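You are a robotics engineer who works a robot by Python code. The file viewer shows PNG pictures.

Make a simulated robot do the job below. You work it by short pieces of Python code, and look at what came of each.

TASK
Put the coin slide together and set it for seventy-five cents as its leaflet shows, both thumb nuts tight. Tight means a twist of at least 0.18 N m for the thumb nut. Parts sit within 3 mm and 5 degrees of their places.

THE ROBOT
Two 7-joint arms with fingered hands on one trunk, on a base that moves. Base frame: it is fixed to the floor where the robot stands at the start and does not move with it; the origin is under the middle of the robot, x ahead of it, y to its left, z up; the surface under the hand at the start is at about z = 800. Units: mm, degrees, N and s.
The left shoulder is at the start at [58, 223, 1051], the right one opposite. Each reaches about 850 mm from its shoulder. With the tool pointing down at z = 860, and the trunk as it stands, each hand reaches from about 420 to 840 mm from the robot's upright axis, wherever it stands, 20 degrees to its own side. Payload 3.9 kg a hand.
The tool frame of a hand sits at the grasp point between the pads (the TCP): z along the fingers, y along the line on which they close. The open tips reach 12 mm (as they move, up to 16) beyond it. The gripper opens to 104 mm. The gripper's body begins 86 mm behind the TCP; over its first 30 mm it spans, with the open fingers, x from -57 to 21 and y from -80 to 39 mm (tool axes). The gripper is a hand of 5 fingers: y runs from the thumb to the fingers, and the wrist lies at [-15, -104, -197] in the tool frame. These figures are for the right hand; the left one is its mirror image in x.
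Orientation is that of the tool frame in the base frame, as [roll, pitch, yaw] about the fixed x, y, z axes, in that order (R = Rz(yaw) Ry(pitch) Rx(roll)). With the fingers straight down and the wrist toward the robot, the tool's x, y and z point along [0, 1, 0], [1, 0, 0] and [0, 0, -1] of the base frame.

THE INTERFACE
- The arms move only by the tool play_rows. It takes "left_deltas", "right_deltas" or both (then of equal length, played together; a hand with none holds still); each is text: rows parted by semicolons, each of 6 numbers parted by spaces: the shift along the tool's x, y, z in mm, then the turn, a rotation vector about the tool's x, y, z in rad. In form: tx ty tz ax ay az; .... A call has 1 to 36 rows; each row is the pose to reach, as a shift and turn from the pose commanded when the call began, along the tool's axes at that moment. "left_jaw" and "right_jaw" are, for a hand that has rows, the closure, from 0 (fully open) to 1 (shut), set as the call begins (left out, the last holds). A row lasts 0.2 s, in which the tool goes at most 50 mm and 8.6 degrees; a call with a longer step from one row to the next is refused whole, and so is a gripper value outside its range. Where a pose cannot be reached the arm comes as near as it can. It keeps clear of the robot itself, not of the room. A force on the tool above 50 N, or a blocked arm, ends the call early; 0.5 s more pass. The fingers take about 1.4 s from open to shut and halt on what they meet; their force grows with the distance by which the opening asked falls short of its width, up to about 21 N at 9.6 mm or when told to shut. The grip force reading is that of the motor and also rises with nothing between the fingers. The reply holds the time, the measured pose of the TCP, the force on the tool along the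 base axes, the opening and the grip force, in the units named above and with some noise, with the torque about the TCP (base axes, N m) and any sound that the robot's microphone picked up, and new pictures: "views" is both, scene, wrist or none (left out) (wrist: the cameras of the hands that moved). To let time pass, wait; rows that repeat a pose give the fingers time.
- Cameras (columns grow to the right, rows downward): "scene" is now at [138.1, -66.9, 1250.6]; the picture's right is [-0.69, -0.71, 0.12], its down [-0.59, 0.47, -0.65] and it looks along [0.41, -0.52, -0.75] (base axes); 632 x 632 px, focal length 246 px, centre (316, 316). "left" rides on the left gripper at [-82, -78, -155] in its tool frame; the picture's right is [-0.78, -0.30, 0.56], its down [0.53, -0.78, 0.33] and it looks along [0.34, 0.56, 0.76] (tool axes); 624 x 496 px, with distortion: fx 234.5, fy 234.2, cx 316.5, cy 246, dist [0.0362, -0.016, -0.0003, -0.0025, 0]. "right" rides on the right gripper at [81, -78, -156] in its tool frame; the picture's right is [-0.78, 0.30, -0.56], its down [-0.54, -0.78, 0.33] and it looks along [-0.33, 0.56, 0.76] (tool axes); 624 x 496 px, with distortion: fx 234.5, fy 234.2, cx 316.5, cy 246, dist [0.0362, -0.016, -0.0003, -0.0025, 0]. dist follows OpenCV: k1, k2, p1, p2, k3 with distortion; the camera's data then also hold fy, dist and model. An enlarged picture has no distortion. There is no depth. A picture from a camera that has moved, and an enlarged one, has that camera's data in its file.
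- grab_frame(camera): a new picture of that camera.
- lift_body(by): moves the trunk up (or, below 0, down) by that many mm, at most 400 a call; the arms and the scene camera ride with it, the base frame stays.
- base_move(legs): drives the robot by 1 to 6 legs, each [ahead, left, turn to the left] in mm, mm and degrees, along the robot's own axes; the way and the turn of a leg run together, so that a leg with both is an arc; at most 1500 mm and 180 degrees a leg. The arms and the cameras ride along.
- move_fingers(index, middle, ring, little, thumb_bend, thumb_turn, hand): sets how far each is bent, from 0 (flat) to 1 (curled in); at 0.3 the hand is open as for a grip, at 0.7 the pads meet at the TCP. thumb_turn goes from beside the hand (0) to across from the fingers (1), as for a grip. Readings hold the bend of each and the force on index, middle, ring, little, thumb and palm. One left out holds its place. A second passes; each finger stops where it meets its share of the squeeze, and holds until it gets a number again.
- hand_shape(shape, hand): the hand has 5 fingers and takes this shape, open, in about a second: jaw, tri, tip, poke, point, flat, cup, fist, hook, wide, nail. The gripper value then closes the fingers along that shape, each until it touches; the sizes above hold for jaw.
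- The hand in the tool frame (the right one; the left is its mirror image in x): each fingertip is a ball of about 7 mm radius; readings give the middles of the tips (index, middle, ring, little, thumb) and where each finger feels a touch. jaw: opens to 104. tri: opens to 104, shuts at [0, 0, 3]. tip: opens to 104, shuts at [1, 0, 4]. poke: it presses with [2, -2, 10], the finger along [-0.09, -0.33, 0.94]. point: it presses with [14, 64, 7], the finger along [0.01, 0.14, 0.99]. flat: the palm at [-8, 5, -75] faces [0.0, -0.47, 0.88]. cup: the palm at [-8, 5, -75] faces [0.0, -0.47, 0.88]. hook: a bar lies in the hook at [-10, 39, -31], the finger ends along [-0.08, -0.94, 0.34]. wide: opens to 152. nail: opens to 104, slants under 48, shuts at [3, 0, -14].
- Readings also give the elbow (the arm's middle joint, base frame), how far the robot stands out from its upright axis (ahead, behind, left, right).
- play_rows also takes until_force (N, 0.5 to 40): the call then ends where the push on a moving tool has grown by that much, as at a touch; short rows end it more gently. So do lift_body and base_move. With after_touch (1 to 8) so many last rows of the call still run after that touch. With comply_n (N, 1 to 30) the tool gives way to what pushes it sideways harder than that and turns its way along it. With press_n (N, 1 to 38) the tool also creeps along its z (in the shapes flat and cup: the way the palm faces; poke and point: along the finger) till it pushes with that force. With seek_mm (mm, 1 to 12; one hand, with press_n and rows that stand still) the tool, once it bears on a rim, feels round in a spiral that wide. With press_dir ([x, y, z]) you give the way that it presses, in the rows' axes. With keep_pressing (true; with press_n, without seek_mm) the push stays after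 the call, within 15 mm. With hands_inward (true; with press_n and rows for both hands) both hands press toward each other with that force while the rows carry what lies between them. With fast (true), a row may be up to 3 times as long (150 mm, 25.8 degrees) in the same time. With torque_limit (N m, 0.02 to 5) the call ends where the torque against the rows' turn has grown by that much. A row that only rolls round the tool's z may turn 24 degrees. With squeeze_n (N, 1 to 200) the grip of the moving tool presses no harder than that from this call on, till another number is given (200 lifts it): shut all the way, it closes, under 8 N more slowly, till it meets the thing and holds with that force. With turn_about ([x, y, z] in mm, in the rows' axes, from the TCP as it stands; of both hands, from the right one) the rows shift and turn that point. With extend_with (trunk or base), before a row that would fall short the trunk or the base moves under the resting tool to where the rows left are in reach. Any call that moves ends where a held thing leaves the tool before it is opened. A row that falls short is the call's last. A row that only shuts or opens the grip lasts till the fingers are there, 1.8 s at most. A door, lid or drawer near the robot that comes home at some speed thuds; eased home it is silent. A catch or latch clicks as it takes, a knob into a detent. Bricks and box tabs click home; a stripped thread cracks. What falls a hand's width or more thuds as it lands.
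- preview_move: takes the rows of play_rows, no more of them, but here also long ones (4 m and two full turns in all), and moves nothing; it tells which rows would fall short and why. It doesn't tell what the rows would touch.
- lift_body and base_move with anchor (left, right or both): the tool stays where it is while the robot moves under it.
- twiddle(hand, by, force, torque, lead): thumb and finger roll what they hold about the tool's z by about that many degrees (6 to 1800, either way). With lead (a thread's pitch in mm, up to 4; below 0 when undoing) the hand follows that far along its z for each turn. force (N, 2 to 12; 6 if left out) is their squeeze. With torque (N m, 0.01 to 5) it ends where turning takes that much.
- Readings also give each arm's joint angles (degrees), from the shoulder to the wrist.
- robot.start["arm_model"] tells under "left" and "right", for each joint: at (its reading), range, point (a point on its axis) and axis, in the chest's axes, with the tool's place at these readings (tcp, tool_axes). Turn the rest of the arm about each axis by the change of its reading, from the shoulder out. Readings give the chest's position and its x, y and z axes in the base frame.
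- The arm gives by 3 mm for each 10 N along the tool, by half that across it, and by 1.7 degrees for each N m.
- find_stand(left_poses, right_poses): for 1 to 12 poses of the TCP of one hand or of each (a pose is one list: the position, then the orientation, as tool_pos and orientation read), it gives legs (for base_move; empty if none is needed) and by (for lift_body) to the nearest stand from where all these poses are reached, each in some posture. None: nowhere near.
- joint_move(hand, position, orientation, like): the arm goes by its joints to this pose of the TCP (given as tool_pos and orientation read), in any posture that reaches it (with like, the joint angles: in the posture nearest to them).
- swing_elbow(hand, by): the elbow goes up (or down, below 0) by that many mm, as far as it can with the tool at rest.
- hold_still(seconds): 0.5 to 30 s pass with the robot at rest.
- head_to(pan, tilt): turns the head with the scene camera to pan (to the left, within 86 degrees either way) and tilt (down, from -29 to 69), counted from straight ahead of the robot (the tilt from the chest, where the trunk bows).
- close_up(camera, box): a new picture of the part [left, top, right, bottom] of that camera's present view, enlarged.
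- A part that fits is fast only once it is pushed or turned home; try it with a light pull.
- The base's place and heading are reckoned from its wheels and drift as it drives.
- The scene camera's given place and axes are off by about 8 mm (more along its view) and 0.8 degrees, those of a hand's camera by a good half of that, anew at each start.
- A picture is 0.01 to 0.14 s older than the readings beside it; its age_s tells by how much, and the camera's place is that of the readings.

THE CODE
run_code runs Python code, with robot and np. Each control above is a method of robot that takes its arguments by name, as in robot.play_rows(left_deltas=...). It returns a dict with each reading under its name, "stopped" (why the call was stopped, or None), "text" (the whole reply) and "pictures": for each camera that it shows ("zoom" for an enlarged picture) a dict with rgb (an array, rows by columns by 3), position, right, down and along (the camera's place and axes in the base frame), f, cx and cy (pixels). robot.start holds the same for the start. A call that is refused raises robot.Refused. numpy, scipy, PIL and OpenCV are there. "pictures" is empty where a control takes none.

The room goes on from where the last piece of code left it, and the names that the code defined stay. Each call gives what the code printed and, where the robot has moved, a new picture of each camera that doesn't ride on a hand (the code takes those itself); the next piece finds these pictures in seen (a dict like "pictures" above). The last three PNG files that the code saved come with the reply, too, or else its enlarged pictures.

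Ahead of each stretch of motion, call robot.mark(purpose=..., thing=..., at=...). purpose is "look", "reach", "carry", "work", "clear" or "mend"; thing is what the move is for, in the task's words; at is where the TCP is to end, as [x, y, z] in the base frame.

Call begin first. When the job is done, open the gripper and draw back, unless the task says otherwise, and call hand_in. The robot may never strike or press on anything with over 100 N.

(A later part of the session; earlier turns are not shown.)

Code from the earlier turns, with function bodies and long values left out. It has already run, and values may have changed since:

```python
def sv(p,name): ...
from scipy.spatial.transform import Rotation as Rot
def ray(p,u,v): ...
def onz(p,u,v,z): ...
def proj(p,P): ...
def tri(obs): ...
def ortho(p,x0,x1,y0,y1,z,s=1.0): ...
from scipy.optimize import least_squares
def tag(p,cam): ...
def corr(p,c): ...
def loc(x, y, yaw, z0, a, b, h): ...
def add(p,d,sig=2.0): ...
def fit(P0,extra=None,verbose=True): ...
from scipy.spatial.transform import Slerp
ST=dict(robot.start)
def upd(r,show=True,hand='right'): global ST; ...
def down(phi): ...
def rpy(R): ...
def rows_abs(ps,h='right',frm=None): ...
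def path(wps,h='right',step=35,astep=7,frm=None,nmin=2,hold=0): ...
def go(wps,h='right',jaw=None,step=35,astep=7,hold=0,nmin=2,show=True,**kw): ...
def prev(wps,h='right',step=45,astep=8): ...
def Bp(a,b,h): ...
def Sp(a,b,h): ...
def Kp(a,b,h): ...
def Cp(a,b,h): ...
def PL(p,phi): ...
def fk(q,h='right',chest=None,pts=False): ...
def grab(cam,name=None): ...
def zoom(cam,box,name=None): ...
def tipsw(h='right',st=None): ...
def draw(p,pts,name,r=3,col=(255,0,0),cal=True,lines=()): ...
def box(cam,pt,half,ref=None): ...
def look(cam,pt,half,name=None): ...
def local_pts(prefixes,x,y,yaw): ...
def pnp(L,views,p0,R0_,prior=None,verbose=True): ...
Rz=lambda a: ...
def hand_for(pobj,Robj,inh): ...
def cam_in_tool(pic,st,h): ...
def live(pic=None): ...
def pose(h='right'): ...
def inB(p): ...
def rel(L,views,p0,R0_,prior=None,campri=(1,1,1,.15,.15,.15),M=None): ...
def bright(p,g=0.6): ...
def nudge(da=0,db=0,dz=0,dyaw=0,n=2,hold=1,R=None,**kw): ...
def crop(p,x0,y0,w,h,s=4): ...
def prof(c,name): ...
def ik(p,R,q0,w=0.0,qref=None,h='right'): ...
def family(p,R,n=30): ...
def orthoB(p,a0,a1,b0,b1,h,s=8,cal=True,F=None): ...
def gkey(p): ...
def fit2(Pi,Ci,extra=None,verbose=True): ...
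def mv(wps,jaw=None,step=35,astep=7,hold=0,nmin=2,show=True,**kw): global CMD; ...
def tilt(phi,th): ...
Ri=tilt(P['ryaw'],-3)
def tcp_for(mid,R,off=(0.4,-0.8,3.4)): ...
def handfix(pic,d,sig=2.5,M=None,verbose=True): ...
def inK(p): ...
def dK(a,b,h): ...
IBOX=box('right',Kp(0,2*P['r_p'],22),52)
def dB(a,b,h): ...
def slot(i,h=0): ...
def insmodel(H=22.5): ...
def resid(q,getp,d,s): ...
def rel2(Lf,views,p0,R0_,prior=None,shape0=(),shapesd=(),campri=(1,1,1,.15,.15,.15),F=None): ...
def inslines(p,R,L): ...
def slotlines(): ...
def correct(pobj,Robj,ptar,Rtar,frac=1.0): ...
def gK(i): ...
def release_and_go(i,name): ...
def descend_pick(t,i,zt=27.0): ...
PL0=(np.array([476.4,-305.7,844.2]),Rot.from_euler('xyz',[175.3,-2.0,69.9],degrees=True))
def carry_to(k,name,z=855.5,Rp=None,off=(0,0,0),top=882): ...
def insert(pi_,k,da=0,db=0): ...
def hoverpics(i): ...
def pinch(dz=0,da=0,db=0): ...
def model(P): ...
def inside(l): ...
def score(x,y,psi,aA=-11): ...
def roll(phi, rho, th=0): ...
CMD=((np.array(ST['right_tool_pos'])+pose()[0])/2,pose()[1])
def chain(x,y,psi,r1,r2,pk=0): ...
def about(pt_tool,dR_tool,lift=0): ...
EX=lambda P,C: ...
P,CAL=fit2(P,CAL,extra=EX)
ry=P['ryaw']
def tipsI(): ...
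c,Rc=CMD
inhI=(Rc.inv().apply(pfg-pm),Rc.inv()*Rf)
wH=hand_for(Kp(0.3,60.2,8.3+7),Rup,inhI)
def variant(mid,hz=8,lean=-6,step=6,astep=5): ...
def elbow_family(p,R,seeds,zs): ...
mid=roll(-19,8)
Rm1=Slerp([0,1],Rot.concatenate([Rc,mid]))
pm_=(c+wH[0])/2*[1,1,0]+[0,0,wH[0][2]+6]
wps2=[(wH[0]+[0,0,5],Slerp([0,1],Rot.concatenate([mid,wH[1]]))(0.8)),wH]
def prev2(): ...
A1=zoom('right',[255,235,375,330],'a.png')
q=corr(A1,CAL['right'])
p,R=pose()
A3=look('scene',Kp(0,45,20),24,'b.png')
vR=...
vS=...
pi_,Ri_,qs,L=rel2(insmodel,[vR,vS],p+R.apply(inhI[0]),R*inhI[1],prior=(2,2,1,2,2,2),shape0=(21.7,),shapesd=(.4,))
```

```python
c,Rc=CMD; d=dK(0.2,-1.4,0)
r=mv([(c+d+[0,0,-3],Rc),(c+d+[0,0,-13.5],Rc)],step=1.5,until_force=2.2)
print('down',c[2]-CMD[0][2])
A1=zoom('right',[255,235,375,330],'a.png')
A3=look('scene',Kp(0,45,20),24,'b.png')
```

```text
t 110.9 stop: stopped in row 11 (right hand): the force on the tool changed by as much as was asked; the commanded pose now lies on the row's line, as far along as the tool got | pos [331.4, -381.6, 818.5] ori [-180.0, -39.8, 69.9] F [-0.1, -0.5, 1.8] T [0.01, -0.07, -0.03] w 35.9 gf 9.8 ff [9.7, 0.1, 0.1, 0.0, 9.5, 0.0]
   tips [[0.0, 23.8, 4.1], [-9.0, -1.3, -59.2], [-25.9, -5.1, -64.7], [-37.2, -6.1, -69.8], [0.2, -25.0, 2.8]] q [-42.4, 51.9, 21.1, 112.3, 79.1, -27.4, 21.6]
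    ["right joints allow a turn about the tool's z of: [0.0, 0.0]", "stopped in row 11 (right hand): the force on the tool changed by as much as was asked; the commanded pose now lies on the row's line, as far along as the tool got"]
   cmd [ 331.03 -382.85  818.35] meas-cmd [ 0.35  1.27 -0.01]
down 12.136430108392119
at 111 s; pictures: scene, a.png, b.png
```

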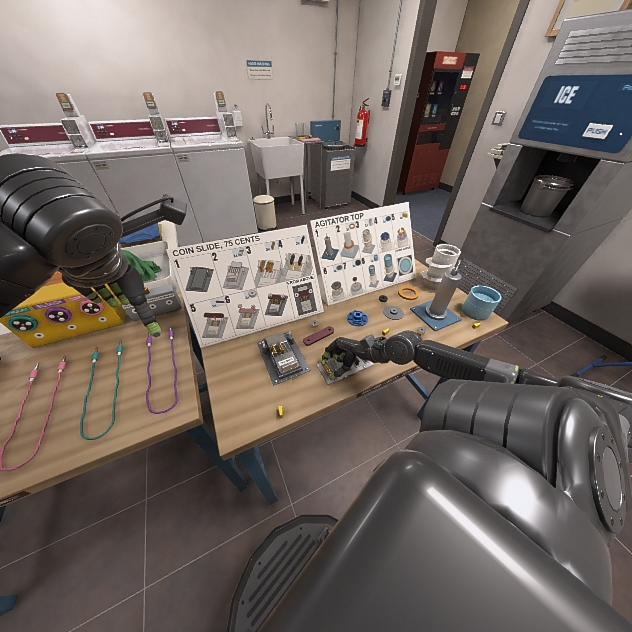

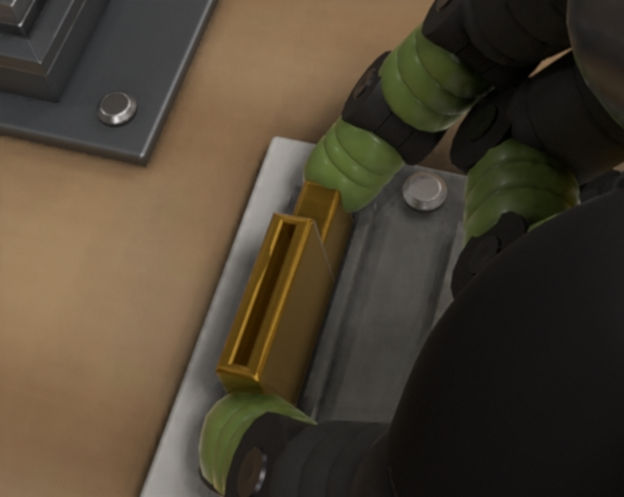

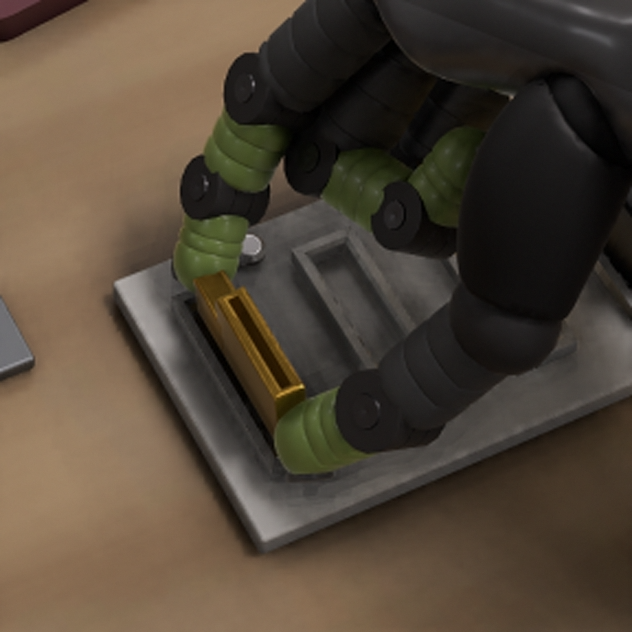

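```python
Ri=tilt(ry,-5.5)
TIPS=np.array([[0.0,18.0,3.9],[0.1,-19.7,2.8]])
def gK(i,h=24.4):
    # index ball centre at height h, pinch centred on the tall part
    pI=Kp(-5.95+18.85,(2-i)*P['r_p'],h); return pI-Ri.apply(TIPS[0])
c,Rc=CMD; g=gK(0); print(g,inK(g))
Rm=Slerp([0,1],Rot.concatenate([Rc,Ri]))
wps=[(c+[0,0,12],Rc),(c+[0,0,26],Rm(0.15)),(g+[0,0,20],Rm(0.8)),(g+[0,0,13],Ri)]
print(robot.preview_move(right_deltas=rows_abs(path(wps,step=9,astep=6,frm=CMD)+[(g,Ri),(g+[0,0,50],Ri),(PL0[0]+[0,0,30],PL0[1]),(PL0[0],PL0[1])],frm=CMD))['text'].split('\n')[0])
mv([(c+[0,0,0.4],Rc)],jaw=0.52,show=False)
A3=look('scene',Kp(0,45,20),24,'b.png')
```

```text
[ 327.07 -377.44  828.8 ] [-5.39 60.16 26.56]
every row is in reach
   cmd [ 331.03 -382.85  818.75] meas-cmd [0.04 0.08 0.69]
at 113 s; pictures: scene, b.png
```

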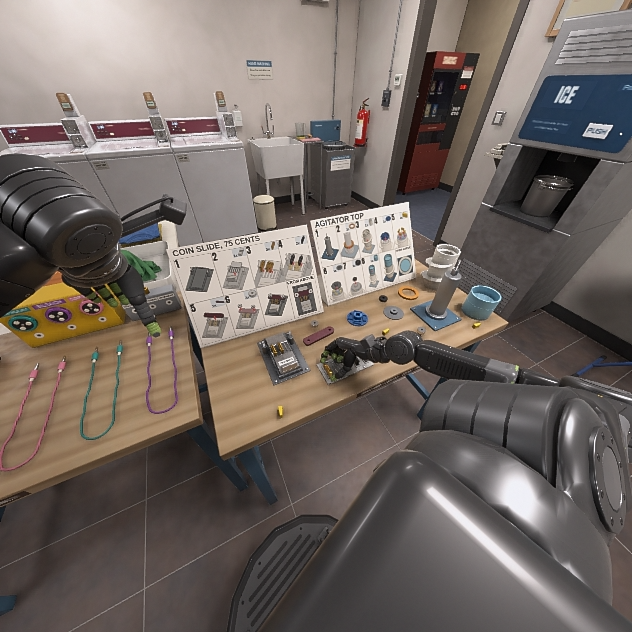

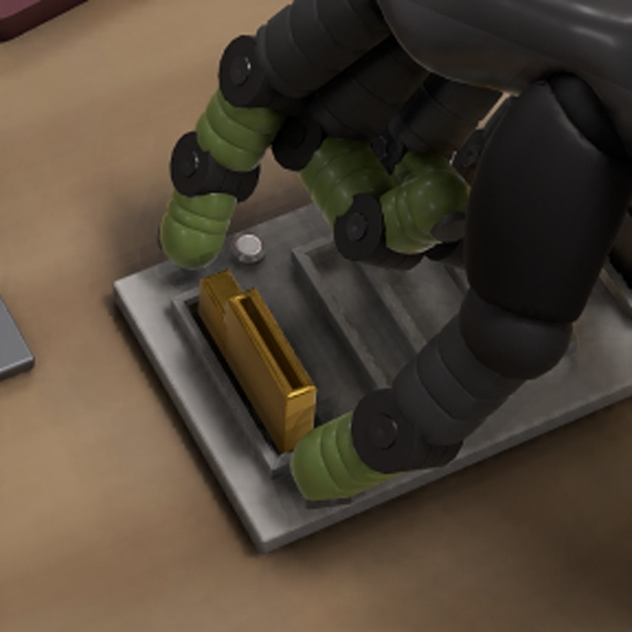

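```python
robot.mark(purpose='reach',thing='third brass insert',at=[float(v) for v in g])
r=mv(wps,step=9,astep=6,hold=2)
print(ST['right_elbow'])
A1,A4=hoverpics(0)
```

```text
t 115.3 stop: None | pos [327.2, -376.1, 842.6] ori [174.2, -0.1, 71.1] F [-0.2, 0.1, -0.2] T [-0.01, -0.02, -0.02] w 49.5 gf 0.0 ff [0.0, 0.1, 0.0, 0.0, 0.0, 0.1]
   tips [[0.2, 32.8, 4.3], [-9.1, -4.2, -46.8], [-25.7, -7.4, -55.0], [-36.7, -9.2, -61.9], [0.0, -31.4, 3.1]] q [-28.4, 50.7, 8.6, 133.9, 15.4, -67.3, 51.9]
    ["right joints allow a turn about the tool's z of: [90.0, -50.0]"]
   cmd [ 327.07 -377.44  841.8 ] meas-cmd [-0.02  0.98  0.94]
[-65.0, -480.1, 1010.9]
{'rpNL': [80, 445], 'i0NL': [258, 352], 't0NL': [277, 215], 'i1NL': [413, 439], 't1NL': [415, 298], 'rpNR': [766, 791], 'i0NR': [293, 371], 't0NR': [308, 233], 'i1NR': [444, 456], 't1NR': [444, 316], 'rpFL': [226, 76], 'i0FL': [307, 198], 't0FL': [298, 154], 'i1FL': [448, 285], 't1FL': [430, 238], 'rpFR': [782, 432], 'i0FR': [339, 218], 't0FR': [327, 173], 'i1FR': [476, 303], 't1FR': [457, 255]}
at 115 s; pictures: scene, a.png, b.png
```

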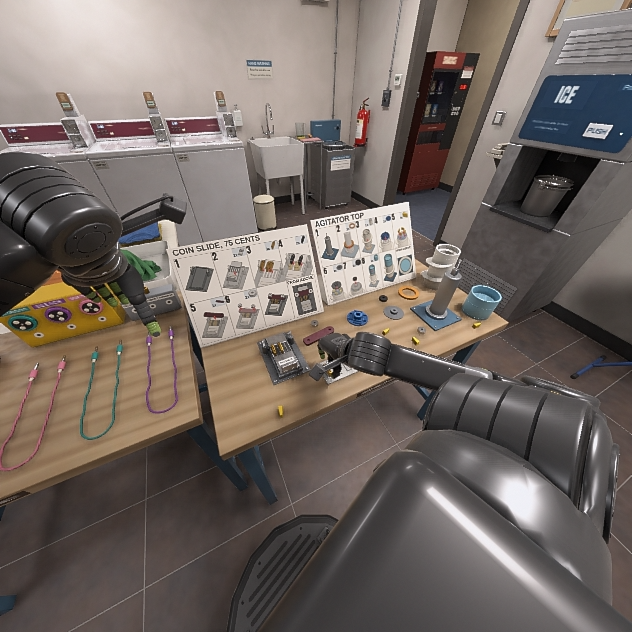

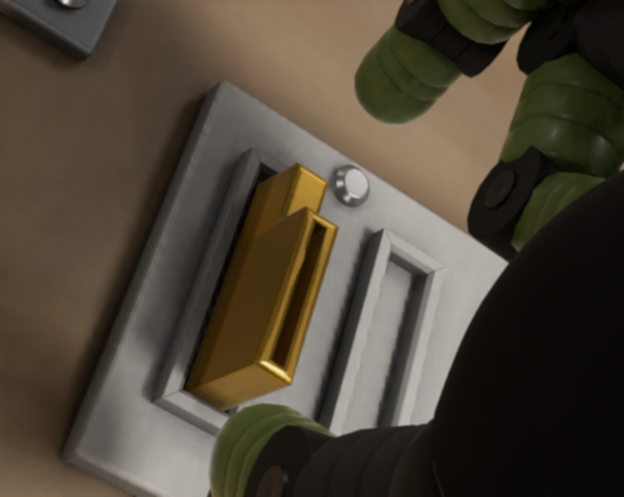

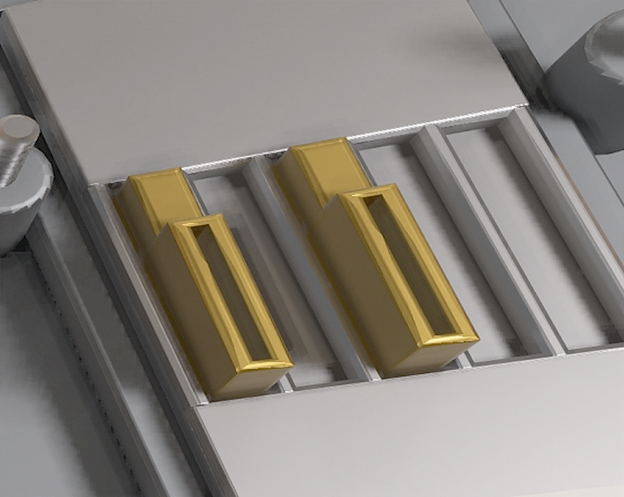

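```python
d=dict(t0FL=(298,163),t0FR=(328,183),i0FL=(305,207),i0FR=(339,228),i0NL=(256,364),i0NR=(292,385))
p,R,q=handfix(A1,d)
t=inK(p+R.apply(TIPS)); print(t)
def descend_pick(t,i,jaw=0.68):
    d=dK(-5.95-t[:,0].mean()+0.3,(2-i)*P['r_p']-t[:,1].mean(),0); c=CMD[0]+d
    r=mv([(c+[0,0,-3],Ri),(c+[0,0,21.8-t[0,2]],Ri)],jaw=jaw,step=1.8,until_force=2.0)
    A=look('right',Kp(0,(2-i)*P['r_p'],24),55)
    draw(A,[v for k,v in model(P).items() if k[:2] in('i%d'%i,'t%d'%i)],'a.png')
    print(inK(tipsw()[[0,4]])); return A
A1=descend_pick(t,0)
```

```text
hand [ 328.68 -376.95  842.83] [174.3   -0.08  71.04] fix [ 1.78 -0.14 -0.03  0.01  0.01  0.01] rms 0.45 actual-cmd [1.61 0.49 1.04]
[[ 14.27  61.21  38.5 ]
 [-23.36  61.2   35.85]]
t 118.8 stop: stopped in row 12 (right hand): the force on the tool changed by as much as was asked; the commanded pose now lies on the row's line, as far along as the tool got | pos [325.5, -376.4, 827.6] ori [174.2, -0.1, 71.2] F [0.2, 0.1, 1.0] T [0.03, -0.04, 0.02] w 34.1 gf 0.1 ff [1.0, 0.1, 0.1, 0.0, 0.0, 0.0]
   tips [[0.0, 24.4, 3.7], [-9.8, -2.9, -47.1], [-25.7, -7.4, -55.0], [-37.0, -7.8, -61.7], [0.1, -23.5, 3.0]] q [-28.7, 49.1, 7.2, 132.3, 13.3, -65.2, 51.6]
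    ["right joints allow a turn about the tool's z of: [100.0, -50.0]", "stopped in row 12 (right hand): the force on the tool changed by as much as was asked; the commanded pose now lies on the row's line, as far along as the tool got"]
   cmd [ 325.68 -378.06  827.4 ] meas-cmd [0.25 0.82 0.02]
[[ 17.43  60.78  24.14]
 [-30.29  60.6   20.  ]]
at 119 s; pictures: scene, a.png
```

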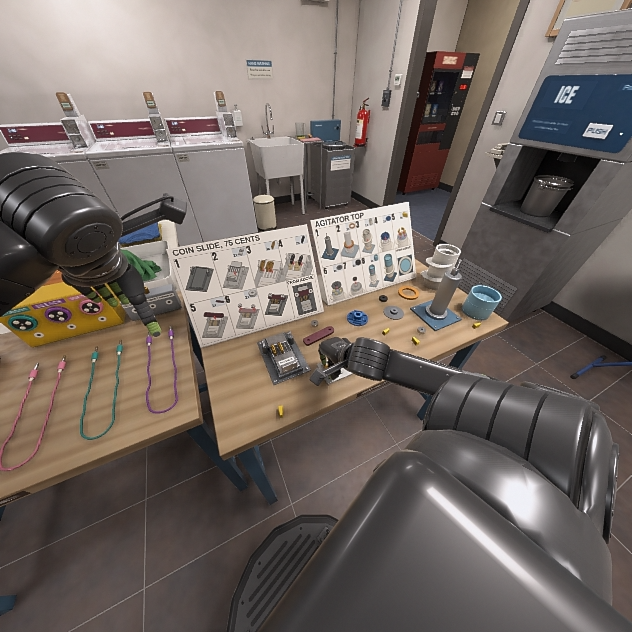

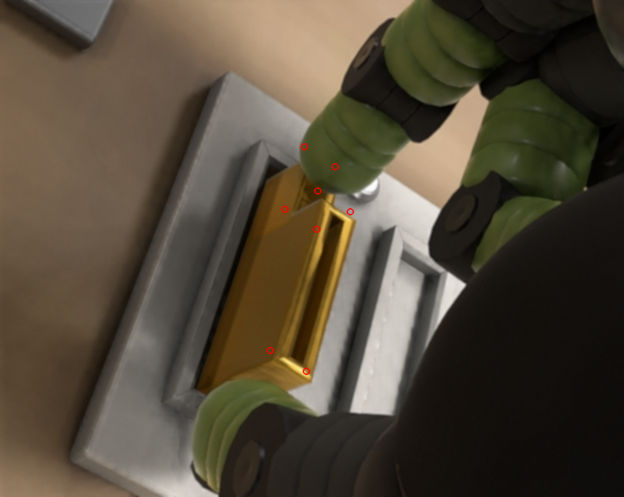

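```python
c1=crop(A1,180,120,200,320,3); sv(bright(c1,0.8),'a.png')
p,R,q=handfix(A1,dict(i0FL=(323,199),i0FR=(356,219),i0NL=(274,357),i0NR=(313,380)))
print(inK(p+R.apply([[0.1,24.4,3.9],[0.1,-23.8,2.9]])),2*P['r_p'])
```

```text
hand [ 327.44 -377.12  827.18] [174.3   -0.02  71.01] fix [ 1.07  0.96 -0.05  0.    0.    0.01] rms 0.41 actual-cmd [ 1.76  0.94 -0.22]
[[ 19.52  60.75  23.48]
 [-28.54  60.63  19.69]] 60.16299655399824
at 119 s; pictures: a.png
```

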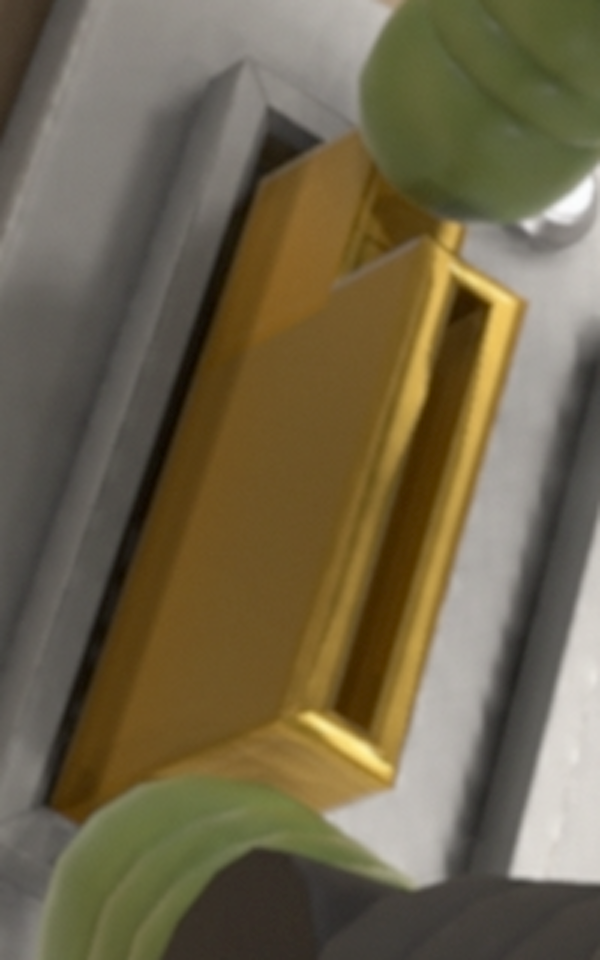

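```python
r=pinch(0.1,-1.0,-0.4)
A1=zoom('right',IBOX,'a.png')
```

```text
t 120.8 stop: None | pos [325.6, -377.1, 827.4] ori [174.1, -0.1, 71.2] F [1.3, 0.2, 2.9] T [-0.02, -0.07, -0.01] w 32.6 gf 4.8 ff [4.6, 0.1, 0.1, 0.0, 3.2, 0.0]
   tips [[-0.9, 22.3, 3.8], [-7.8, -2.6, -53.0], [-25.0, -6.5, -60.9], [-34.9, -8.1, -66.0], [-0.2, -20.6, 2.1]] q [-29.0, 49.0, 7.3, 132.3, 13.2, -65.0, 51.6]
    ["right joints allow a turn about the tool's z of: [100.0, -50.0]"]
   cmd [ 324.61 -378.11  827.5 ] meas-cmd [ 1.22  0.44 -0.13]
at 121 s; pictures: scene, a.png
```

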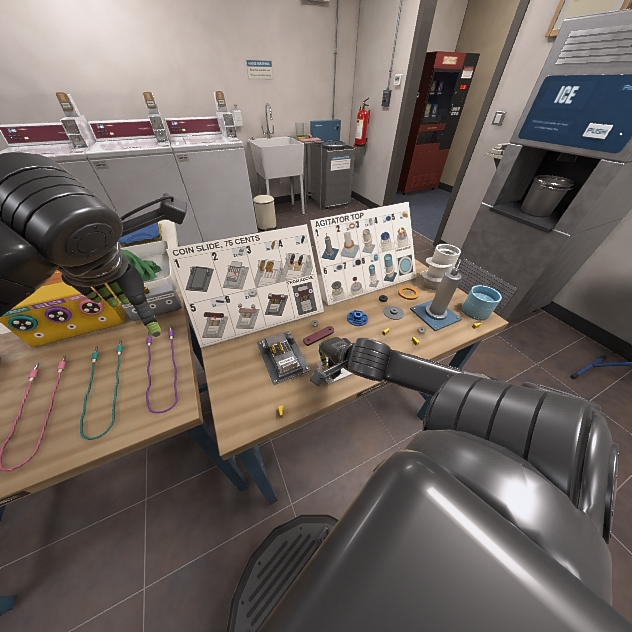

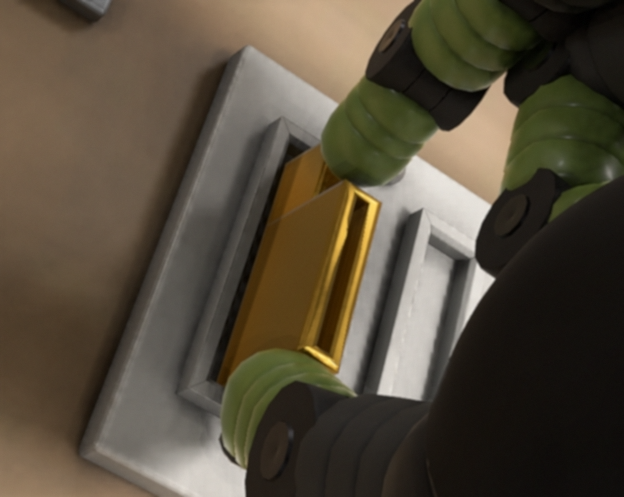

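```python
r=mv([(CMD[0]+dK(-0.5,-0.3,0.6),Ri)],jaw=1.0,squeeze_n=10,hold=3)
A1=zoom('right',IBOX,'a.png')
```

```text
t 122.2 stop: None | pos [325.2, -377.7, 829.1] ori [174.1, -0.1, 71.2] F [-1.0, 0.1, 2.7] T [-0.02, -0.07, -0.02] w 25.4 gf 9.7 ff [11.2, 0.0, 0.1, 0.1, 8.0, 0.0]
   tips [[0.4, 19.4, 4.8], [-8.5, -2.5, -58.3], [-25.0, -3.4, -65.1], [-37.2, -6.0, -70.1], [0.3, -19.3, 2.7]] q [-29.2, 49.1, 7.6, 132.5, 13.3, -65.0, 51.6]
    ["right joints allow a turn about the tool's z of: [100.0, -50.0]"]
   cmd [ 324.04 -378.23  828.1 ] meas-cmd [ 1.11 -0.08  1.  ]
at 122 s; pictures: scene, a.png
```

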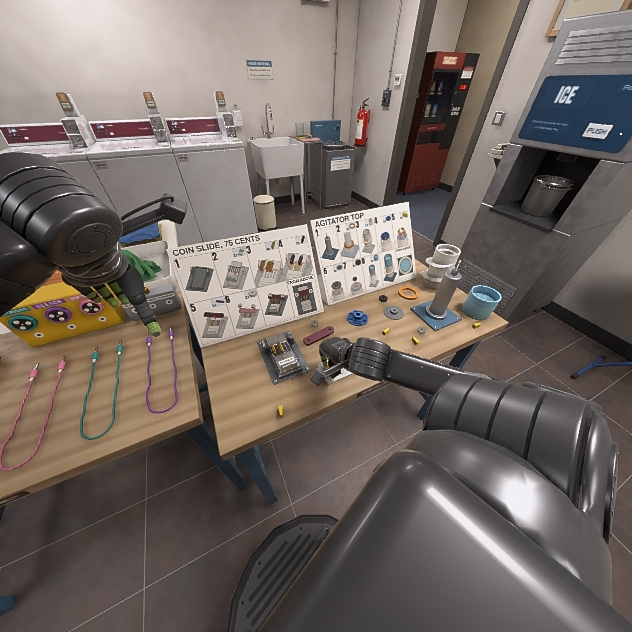

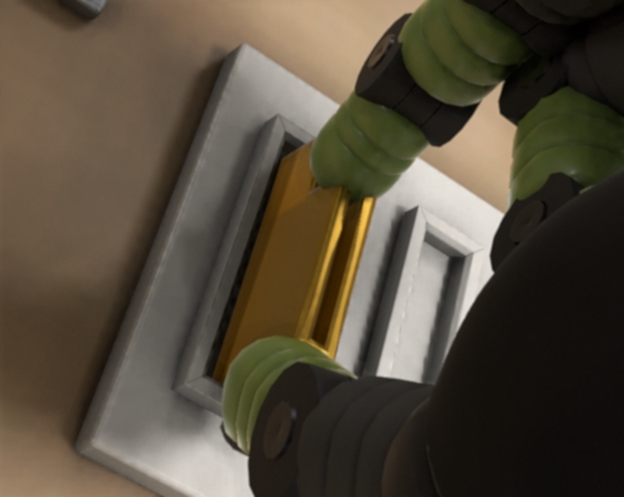

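```python
robot.mark(purpose='carry',thing='third brass insert',at=[float(v) for v in PL0[0]+dB(0,-32.4,0)])
r=mv([(CMD[0]+[0,0,9],Ri)],step=2.5,hold=2)
A1=zoom('right',IBOX,'a.png')
```

```text
t 123.9 stop: None | pos [325.2, -377.3, 836.9] ori [174.2, -0.1, 71.2] F [0.0, 0.1, -0.5] T [0.0, 0.0, 0.01] w 24.9 gf 10.1 ff [8.6, 0.1, 0.1, 0.0, 8.1, 0.1]
   tips [[0.4, 19.4, 4.8], [-8.0, -3.1, -57.8], [-25.0, -3.4, -65.1], [-37.2, -6.0, -70.1], [-0.4, -18.8, 3.1]] q [-29.2, 49.9, 8.6, 133.7, 14.7, -66.4, 51.6]
    ["right joints allow a turn about the tool's z of: [100.0, -50.0]"]
   cmd [ 324.04 -378.23  837.1 ] meas-cmd [0.9  0.84 0.12]
at 124 s; pictures: scene, a.png
```

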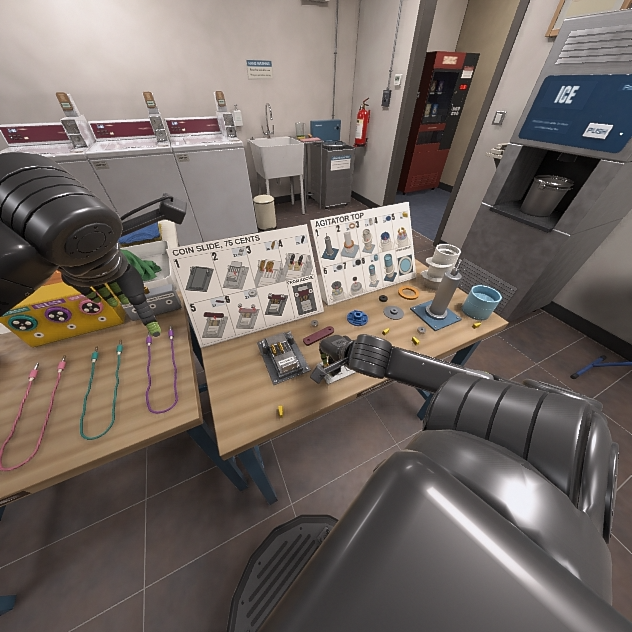

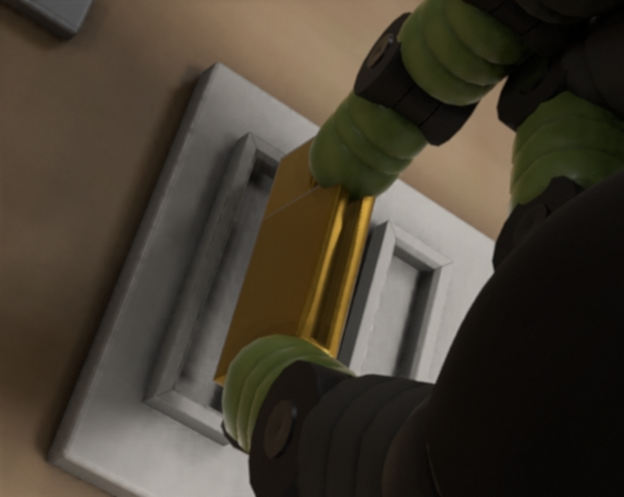

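```python
def inhand(A,d,i,lift=8.0):
    p,R=live(A)
    q=corr(A,CAL['right']); L=insmodel(21.8); p0=Kp(0.2,(2-i)*P['r_p'],4.3+lift); R0_=Rz(ry)
    def res(x):
        Rr=Rot.from_rotvec(np.radians(x[3:]))*R0_
        return np.r_[resid(q,lambda k:p0+x[:3]+Rr.apply(L[k]),d,2.5),x/np.array([3,3,0.7,3,3,2])]
    s=least_squares(res,np.zeros(6)); Rr=Rot.from_rotvec(np.radians(s.x[3:]))*R0_
    ih=(R.inv().apply(p0+s.x[:3]-p),R.inv()*Rr)
    print('in rack',inK(p0+s.x[:3]),rpy(Rz(-ry)*Rr),'in hand',ih[0],'tips in insert',ih[1].inv().apply(TIPS-ih[0]),'rms',np.sqrt(np.mean(s.fun**2)))
    return ih
ih=inhand(A1,{'bNL':(214,378),'bFL':(281,160),'iFL':(342,186),('iFL','iNL'):[(300,336)],('iFR','iNR'):[(375,203),(336,356)]},0)
Rslide=Rz(P['byaw']+P['pyaw'])
def carry2(k,ih,top=880,hb=30):
    hov,Rp=hand_for(slot(k,hb),Rslide,ih); c,Rc=CMD; print('hover',hov,rpy(Rp))
    r=mv([(c+[0,0,16],Rc),((c+hov)/2*[1,1,0]+[0,0,top],Rp),(hov*[1,1,0]+[0,0,max(hov[2]+16,top-6)],Rp),(hov,Rp)],step=16,hold=2)
    A=zoom('right',IBOX,'a.png'); B=look('left',slot(k,35),40); sv(bright(B),'b.png')
    m=model(P)
    for X in (A,B):
        q=corr(X,CAL[X['cam']]); print({k:np.round(proj(q,v)[0]).astype(int).tolist() for k,v in m.items() if k[:2] in('dF','dN') or k[:3] in ('pss','stu')})
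    return A,B
A1,A4=carry2(3,ih)
```

```text
in rack [ 0.1  58.23 11.66] [ 0.81 -0.55  1.14] in hand [-1.14  5.36 24.3 ] tips in insert [[ 10.78   1.28  21.43]
 [-26.86   1.92  19.14]] rms 0.8673684632572027
hover [ 466.41 -335.23  855.94] [174.85   0.83  69.67]
t 127.9 stop: None | pos [464.5, -335.0, 856.4] ori [175.0, 0.7, 70.2] F [0.5, 0.6, -1.1] T [-0.02, 0.02, -0.02] w 25.6 gf 9.9 ff [9.3, 0.0, 0.0, 0.1, 8.9, 0.1]
   tips [[-0.1, 19.6, 4.0], [-8.0, -3.1, -57.8], [-25.9, -3.7, -66.2], [-36.9, -4.8, -71.3], [1.1, -19.4, 1.8]] q [13.7, 42.6, -17.5, 115.0, 14.7, -80.4, 47.9]
    ["right joints allow a turn about the tool's z of: [200.0, -220.0]"]
   cmd [ 466.41 -335.23  855.94] meas-cmd [-1.17  0.03  0.7 ]
{'studL': [119, -104], 'studR': [551, 188], 'pssNL': [-22, 286], 'pssNR': [294, 457], 'pssFL': [87, 50], 'pssFR': [359, 221], 'dF0': [93, 54], 'dN0': [-14, 290], 'dF1': [149, 89], 'dN1': [51, 325], 'dF2': [202, 122], 'dN2': [113, 359], 'dF3': [254, 155], 'dN3': [173, 391], 'dF4': [305, 187], 'dN4': [231, 423], 'dF5': [353, 217], 'dN5': [288, 453]}
{'studL': [28, 153], 'studR': [748, 8], 'pssNL': [207, 428], 'pssNR': [687, 364], 'pssFL': [101, 206], 'pssFR': [544, 125], 'dF0': [110, 205], 'dN0': [217, 427], 'dF1': [189, 190], 'dN1': [302, 415], 'dF2': [271, 175], 'dN2': [390, 403], 'dF3': [355, 160], 'dN3': [482, 391], 'dF4': [443, 143], 'dN4': [577, 378], 'dF5': [533, 127], 'dN5': [675, 365]}
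at 128 s; pictures: scene, a.png, b.png
```

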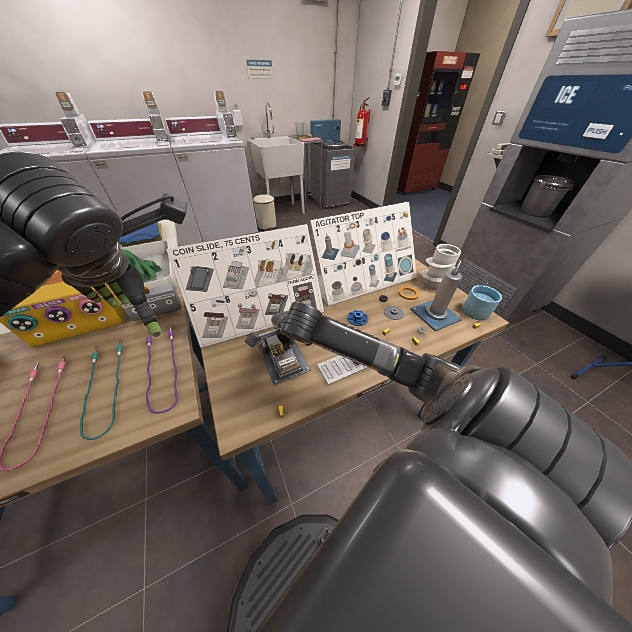

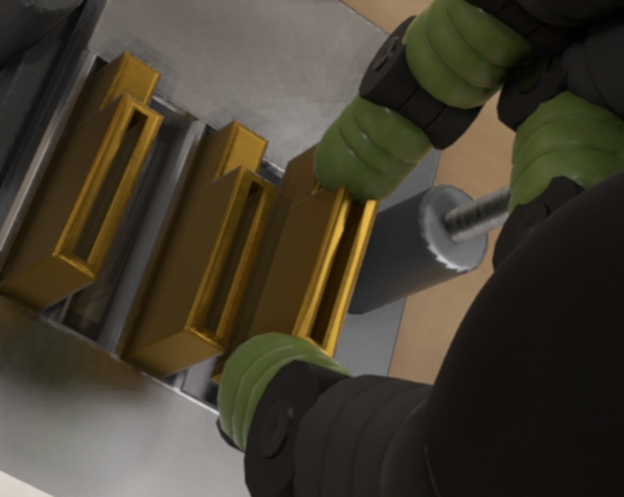

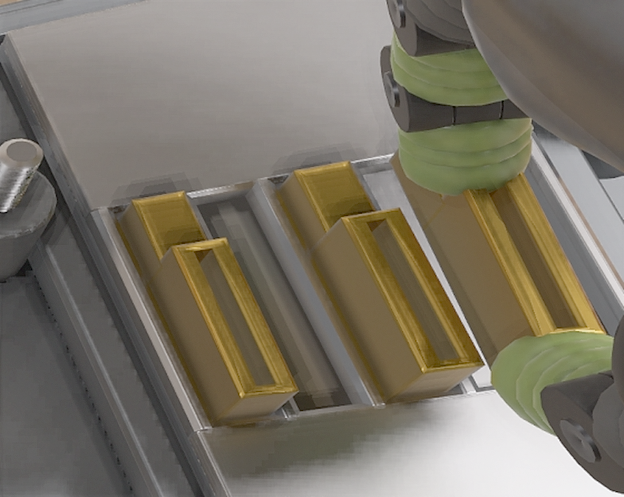

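```python
vR=(A1,dict(pssFL=(85,50),dF2=(201,122),dN2=(113,358),dN3=(171,388)),{'bNL':(211,377),'bFL':(286,163),'iFL':(344,187),('iFL','iNL'):[(298,334)],('iFR','iNR'):[(379,203),(333,355)]},2.5)
vL=(A4,dict(pssFL=(92,210),pssNL=(199,430),studL=(21,153),dF2=(262,181),dN2=(380,405)),{'bFL':(388,162),('bFL','bNL'):[(430,252),(488,362)],('iFL','iNL'):[(464,195),(536,333)],('iFR','iNR'):[(524,176)],'iNR':(606,333)},2.5)
pi_,Ri_,qs,L=rel2(insmodel,[vR,vL],slot(3,30),Rslide,prior=(3,3,0.8,5,5,3),shape0=(21.8,),shapesd=(.4,))
print('slot',inB(slot(3)))
draw(bright(qs[1]),[model(P)['studL']],'b.png',cal=False,lines=inslines(pi_,Ri_,L)+slotlines())
```

```text
in base [  8.98 -11.29  30.91] rpy [-0.86  1.1  -2.41] shape [21.69] sd [0.35 0.48 0.8  0.81 0.82 0.51 0.38] rms 0.76 cams [[-0.3, 0.0, 0.0, -0.0, 0.0, -0.0], [-0.2, -0.2, -1.0, 0.0, 0.1, -0.1]]
slot [  9.82 -10.98   0.  ]
at 128 s; pictures: b.png
```

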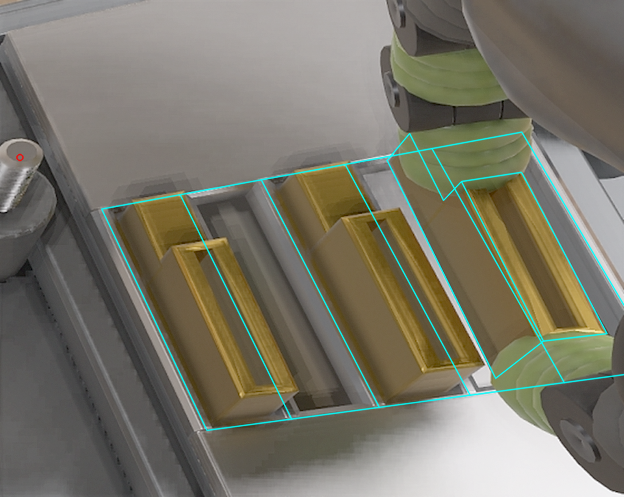

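```python
def insert2(pi_,Ri_,k,frac=0.85,da=0,db=0):
    h=inB(pi_)[2]; z0=CMD[0][2]
    w1=correct(pi_,Ri_,slot(k,27.2)+dB(da,db,0),Rslide,frac); w2=(w1[0]+[0,0,-12.5],w1[1])
    r=mv([w1,w2],step=1.5,astep=0.8,until_force=3)
    print('bottom at',h-(z0-CMD[0][2]))
    A=zoom('right',IBOX,'a.png'); B=look('left',slot(k,35),40); sv(bright(B),'b.png')
    return A,B
A1,A4=insert2(pi_,Ri_,3,da=-0.2)
```

```text
t 131.2 stop: stopped in row 13 (right hand): the force on the tool changed by as much as was asked; the commanded pose now lies on the row's line, as far along as the tool got | pos [465.6, -334.2, 842.3] ori [173.9, -0.1, 71.6] F [0.3, -0.1, 1.5] T [-0.01, -0.01, 0.03] w 24.9 gf 9.8 ff [10.1, 0.0, 0.1, 0.1, 8.8, 0.0]
   tips [[-0.1, 19.6, 4.0], [-8.0, -3.1, -57.8], [-25.9, -3.7, -66.2], [-36.9, -4.8, -71.3], [0.0, -18.4, 2.9]] q [11.4, 42.6, -17.3, 113.9, 14.0, -75.6, 47.6]
    ["right joints allow a turn about the tool's z of: [200.0, -220.0]", "stopped in row 13 (right hand): the force on the tool changed by as much as was asked; the commanded pose now lies on the row's line, as far along as the tool got"]
   cmd [ 466.54 -335.47  842.85] meas-cmd [-0.4   0.42  0.04]
bottom at 17.81991117591224
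at 131 s; pictures: scene, a.png, b.png
```

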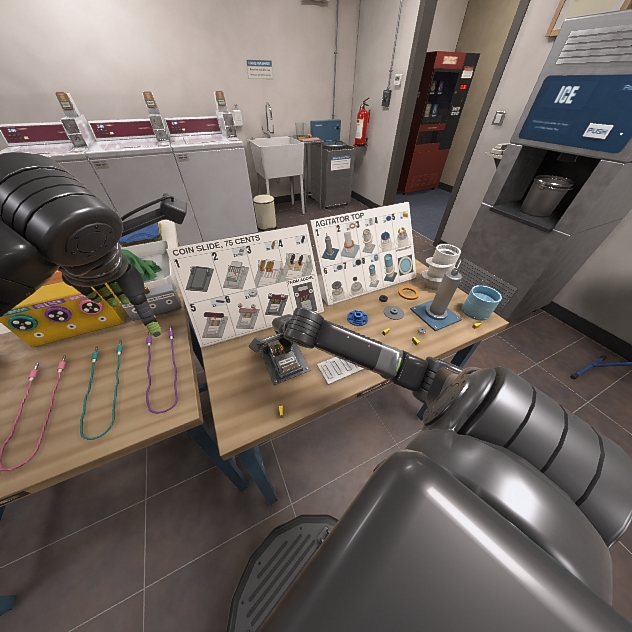

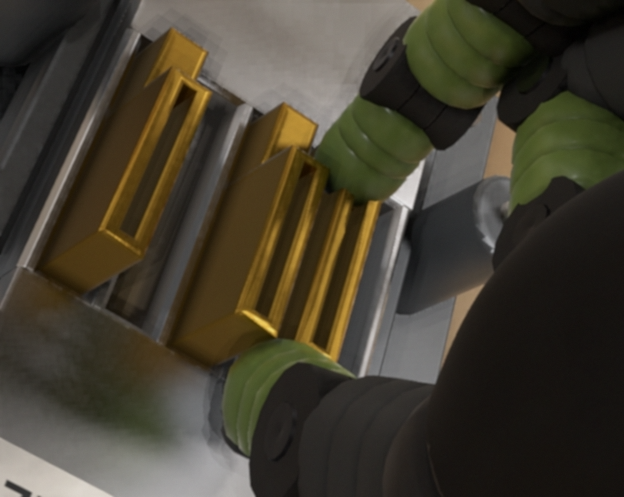

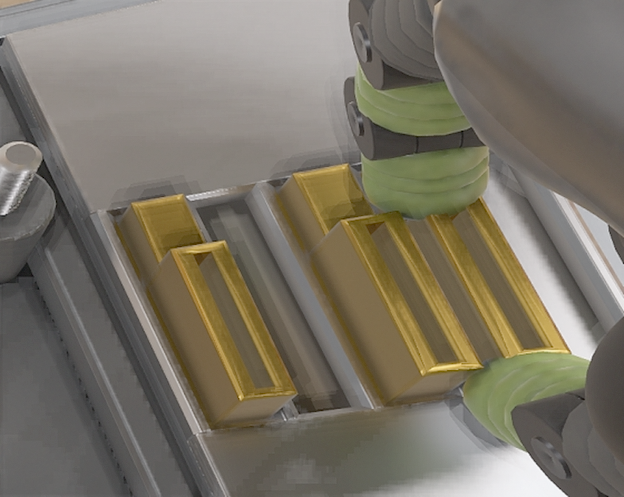

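```python
def release_and_go(i,name):
    c,Rc=CMD
    robot.mark(purpose='clear',thing='insert',at=[float(v) for v in c+[0,0,20]])
    mv([(c+[0,0,0.4],Rc)],jaw=0.68,show=False)
    g=gK(i); robot.mark(purpose='reach',thing=name,at=[float(v) for v in g])
    return mv([(c+[0,0,10],Rc),(c+[0,0,24]+dB(-3,-2,0),Rc),((c+g)/2*[1,1,0]+[0,0,876],Ri),(g+[0,0,30],Ri),(g+[0,0,13],Ri)],step=28,hold=2)
r=release_and_go(3,'first black blank')
A1,A4=hoverpics(3); sv(bright(A1,0.5),'a.png')
```

```text
cmd [ 466.54 -335.47  843.25] meas-cmd [ 0.2  -0.1   0.01]
t 136.1 stop: None | pos [298.5, -460.9, 840.2] ori [174.4, 0.1, 71.0] F [0.1, -0.1, -0.2] T [0.01, -0.04, -0.01] w 34.5 gf 0.2 ff [0.1, 0.0, 0.0, 0.0, 0.0, 0.0]
   tips [[-0.4, 23.8, 4.2], [-8.1, -3.8, -46.5], [-25.5, -6.7, -55.9], [-35.5, -6.8, -61.8], [-0.1, -24.1, 2.6]] q [-43.9, 47.3, 30.5, 127.3, 29.9, -54.3, 36.4]
    ["right joints allow a turn about the tool's z of: [260.0, -30.0]"]
   cmd [ 297.48 -462.7   841.8 ] meas-cmd [ 1.25  0.52 -0.97]
{'rpNL': [-529, 143], 'i3NL': [260, 354], 't3NL': [280, 214], 'i4NL': [417, 441], 't4NL': [420, 298], 'rpNR': [400, 608], 'i3NR': [295, 374], 't3NR': [311, 233], 'i4NR': [448, 459], 't4NR': [448, 316], 'rpFL': [-231, -220], 'i3FL': [310, 198], 't3FL': [301, 153], 'i4FL': [452, 285], 't4FL': [435, 237], 'rpFR': [481, 235], 'i3FR': [342, 217], 't3FR': [330, 171], 'i4FR': [481, 303], 't4FR': [462, 254]}
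at 136 s; pictures: scene, b.png, a.png
```

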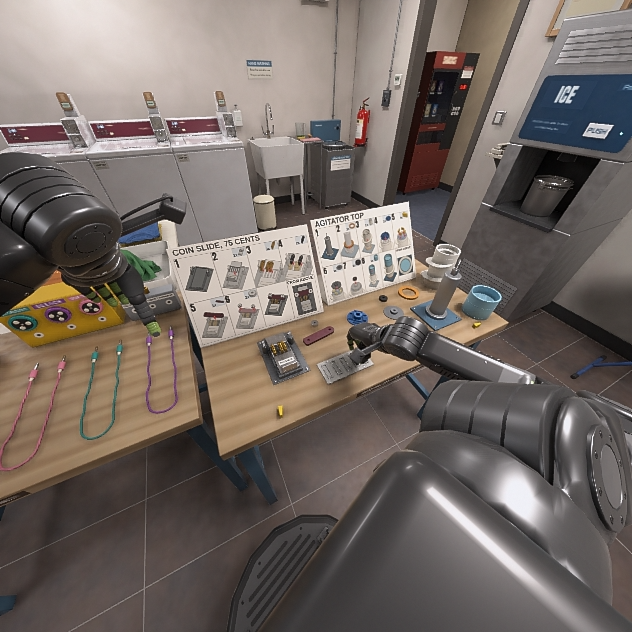

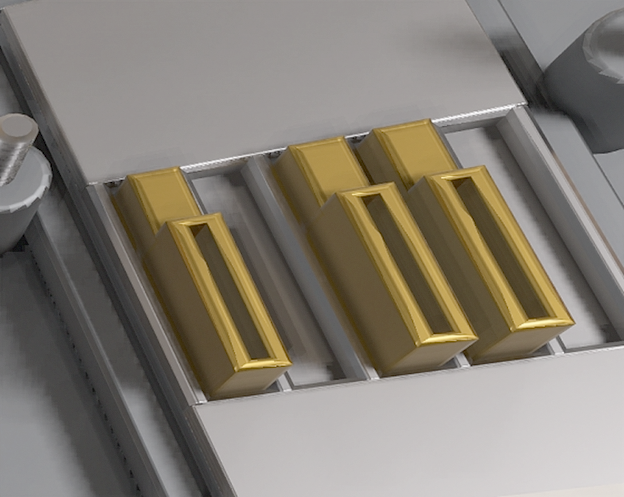

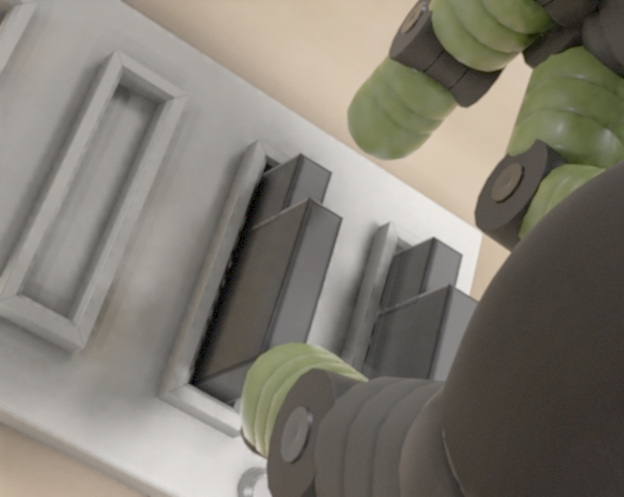

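```python
d=dict(t3FL=(301,153),t3FR=(331,173),i3FL=(309,197),i3FR=(342,218),t4FL=(433,237),t4FR=(461,255),i4FL=(450,285))
p,R,q=handfix(A1,d)
t=inK(p+R.apply(TIPS)); print(t)
t[:,0]+=0.6
A1=descend_pick(t,3,jaw=0.68); sv(bright(A1,0.5),'b.png')
```

```text
hand [ 298.97 -463.47  841.63] [174.38   0.11  70.95] fix [ 0.   -0.02  0.16 -0.01 -0.    0.01] rms 0.29 actual-cmd [ 1.49 -0.78 -0.17]
[[ 14.57 -30.3   37.27]
 [-23.06 -30.27  34.67]]
t 138.9 stop: stopped in row 11 (right hand): the force on the tool changed by as much as was asked; the commanded pose now lies on the row's line, as far along as the tool got | pos [296.9, -461.1, 828.0] ori [174.3, 0.0, 71.0] F [-0.2, -0.3, 2.4] T [0.02, -0.06, -0.01] w 32.4 gf 0.2 ff [2.1, 0.0, 0.1, 0.1, 0.1, 0.0]
   tips [[-0.4, 23.8, 4.2], [-8.1, -3.8, -46.5], [-25.5, -6.7, -55.9], [-35.5, -6.8, -61.8], [-0.1, -24.1, 2.6]] q [-43.1, 46.0, 28.3, 126.1, 27.9, -52.7, 36.1]
    ["right joints allow a turn about the tool's z of: [260.0, -30.0]", "stopped in row 11 (right hand): the force on the tool changed by as much as was asked; the commanded pose now lies on the row's line, as far along as the tool got"]
   cmd [ 295.65 -461.85  828.1 ] meas-cmd [ 1.88  0.38 -0.01]
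[[ 17.64 -29.1   23.94]
 [-30.18 -28.92  20.78]]
at 139 s; pictures: scene, a.png, b.png
```

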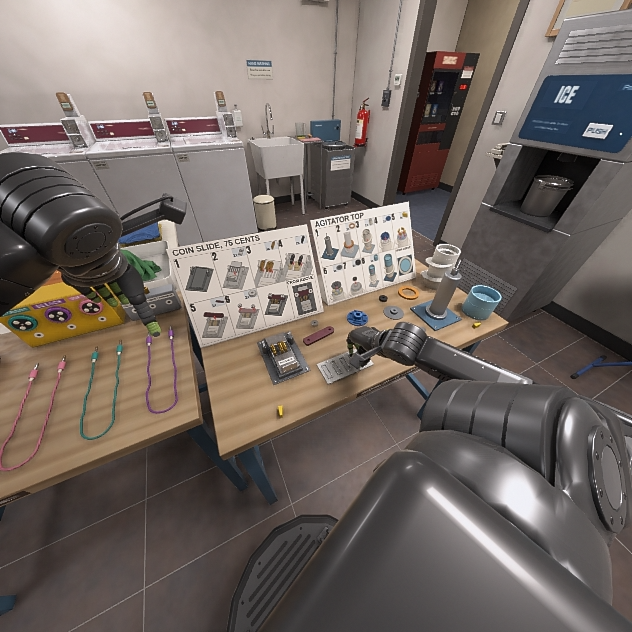

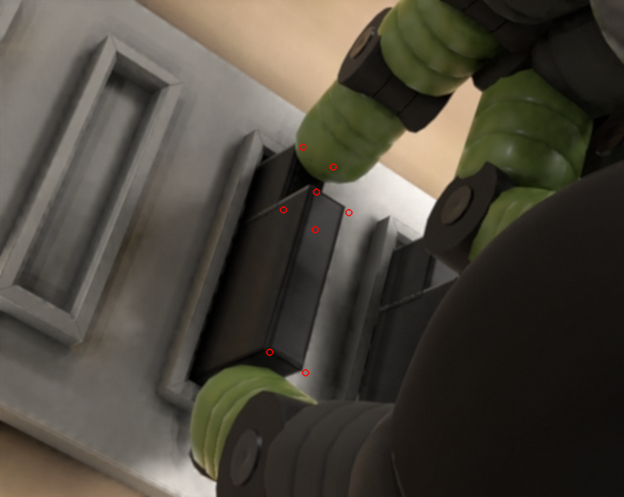

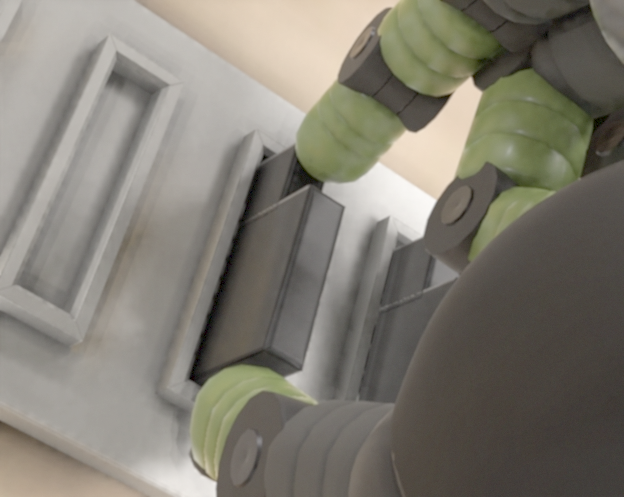

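```python
p,R,q=handfix(A1,dict(i3FL=(310,185),i3FR=(345,207),i3NL=(265,347),i3NR=(302,369)))
t=inK(p+R.apply([[0.1,24,3.9],[0.1,-23.8,2.9]])); print(t,-P['r_p'])
db=float(np.clip(-P['r_p']-t[:,1].mean(),-1,1)); print(db)
r=pinch(0.9,-0.5,db)
A1=zoom('right',IBOX); sv(bright(A1,0.5),'a.png')
```

```text
hand [ 297.6  -462.64  828.08] [174.28   0.07  70.94] fix [-0.58 -0.8  -0.1   0.   -0.   -0.02] rms 0.41 actual-cmd [ 1.94 -0.79 -0.02]
[[ 18.97 -29.85  24.35]
 [-28.69 -29.92  20.58]] -30.08149827699912
-0.19232280058696816
t 141.2 stop: None | pos [296.2, -462.4, 828.8] ori [174.3, 0.1, 71.0] F [2.0, -1.1, 0.2] T [-0.01, -0.06, -0.01] w 27.4 gf 10.3 ff [11.3, 0.0, 0.0, 0.0, 8.3, 0.1]
   tips [[-0.5, 21.4, 4.9], [-8.0, -2.5, -58.7], [-24.5, -5.4, -66.0], [-36.9, -5.5, -69.6], [1.2, -20.8, 3.2]] q [-43.5, 46.0, 28.6, 126.1, 28.1, -52.6, 36.0]
    ["right joints allow a turn about the tool's z of: [260.0, -30.0]"]
   cmd [ 295.12 -461.87  829.  ] meas-cmd [ 1.22 -0.82 -1.11]
at 141 s; pictures: scene, a.png
```

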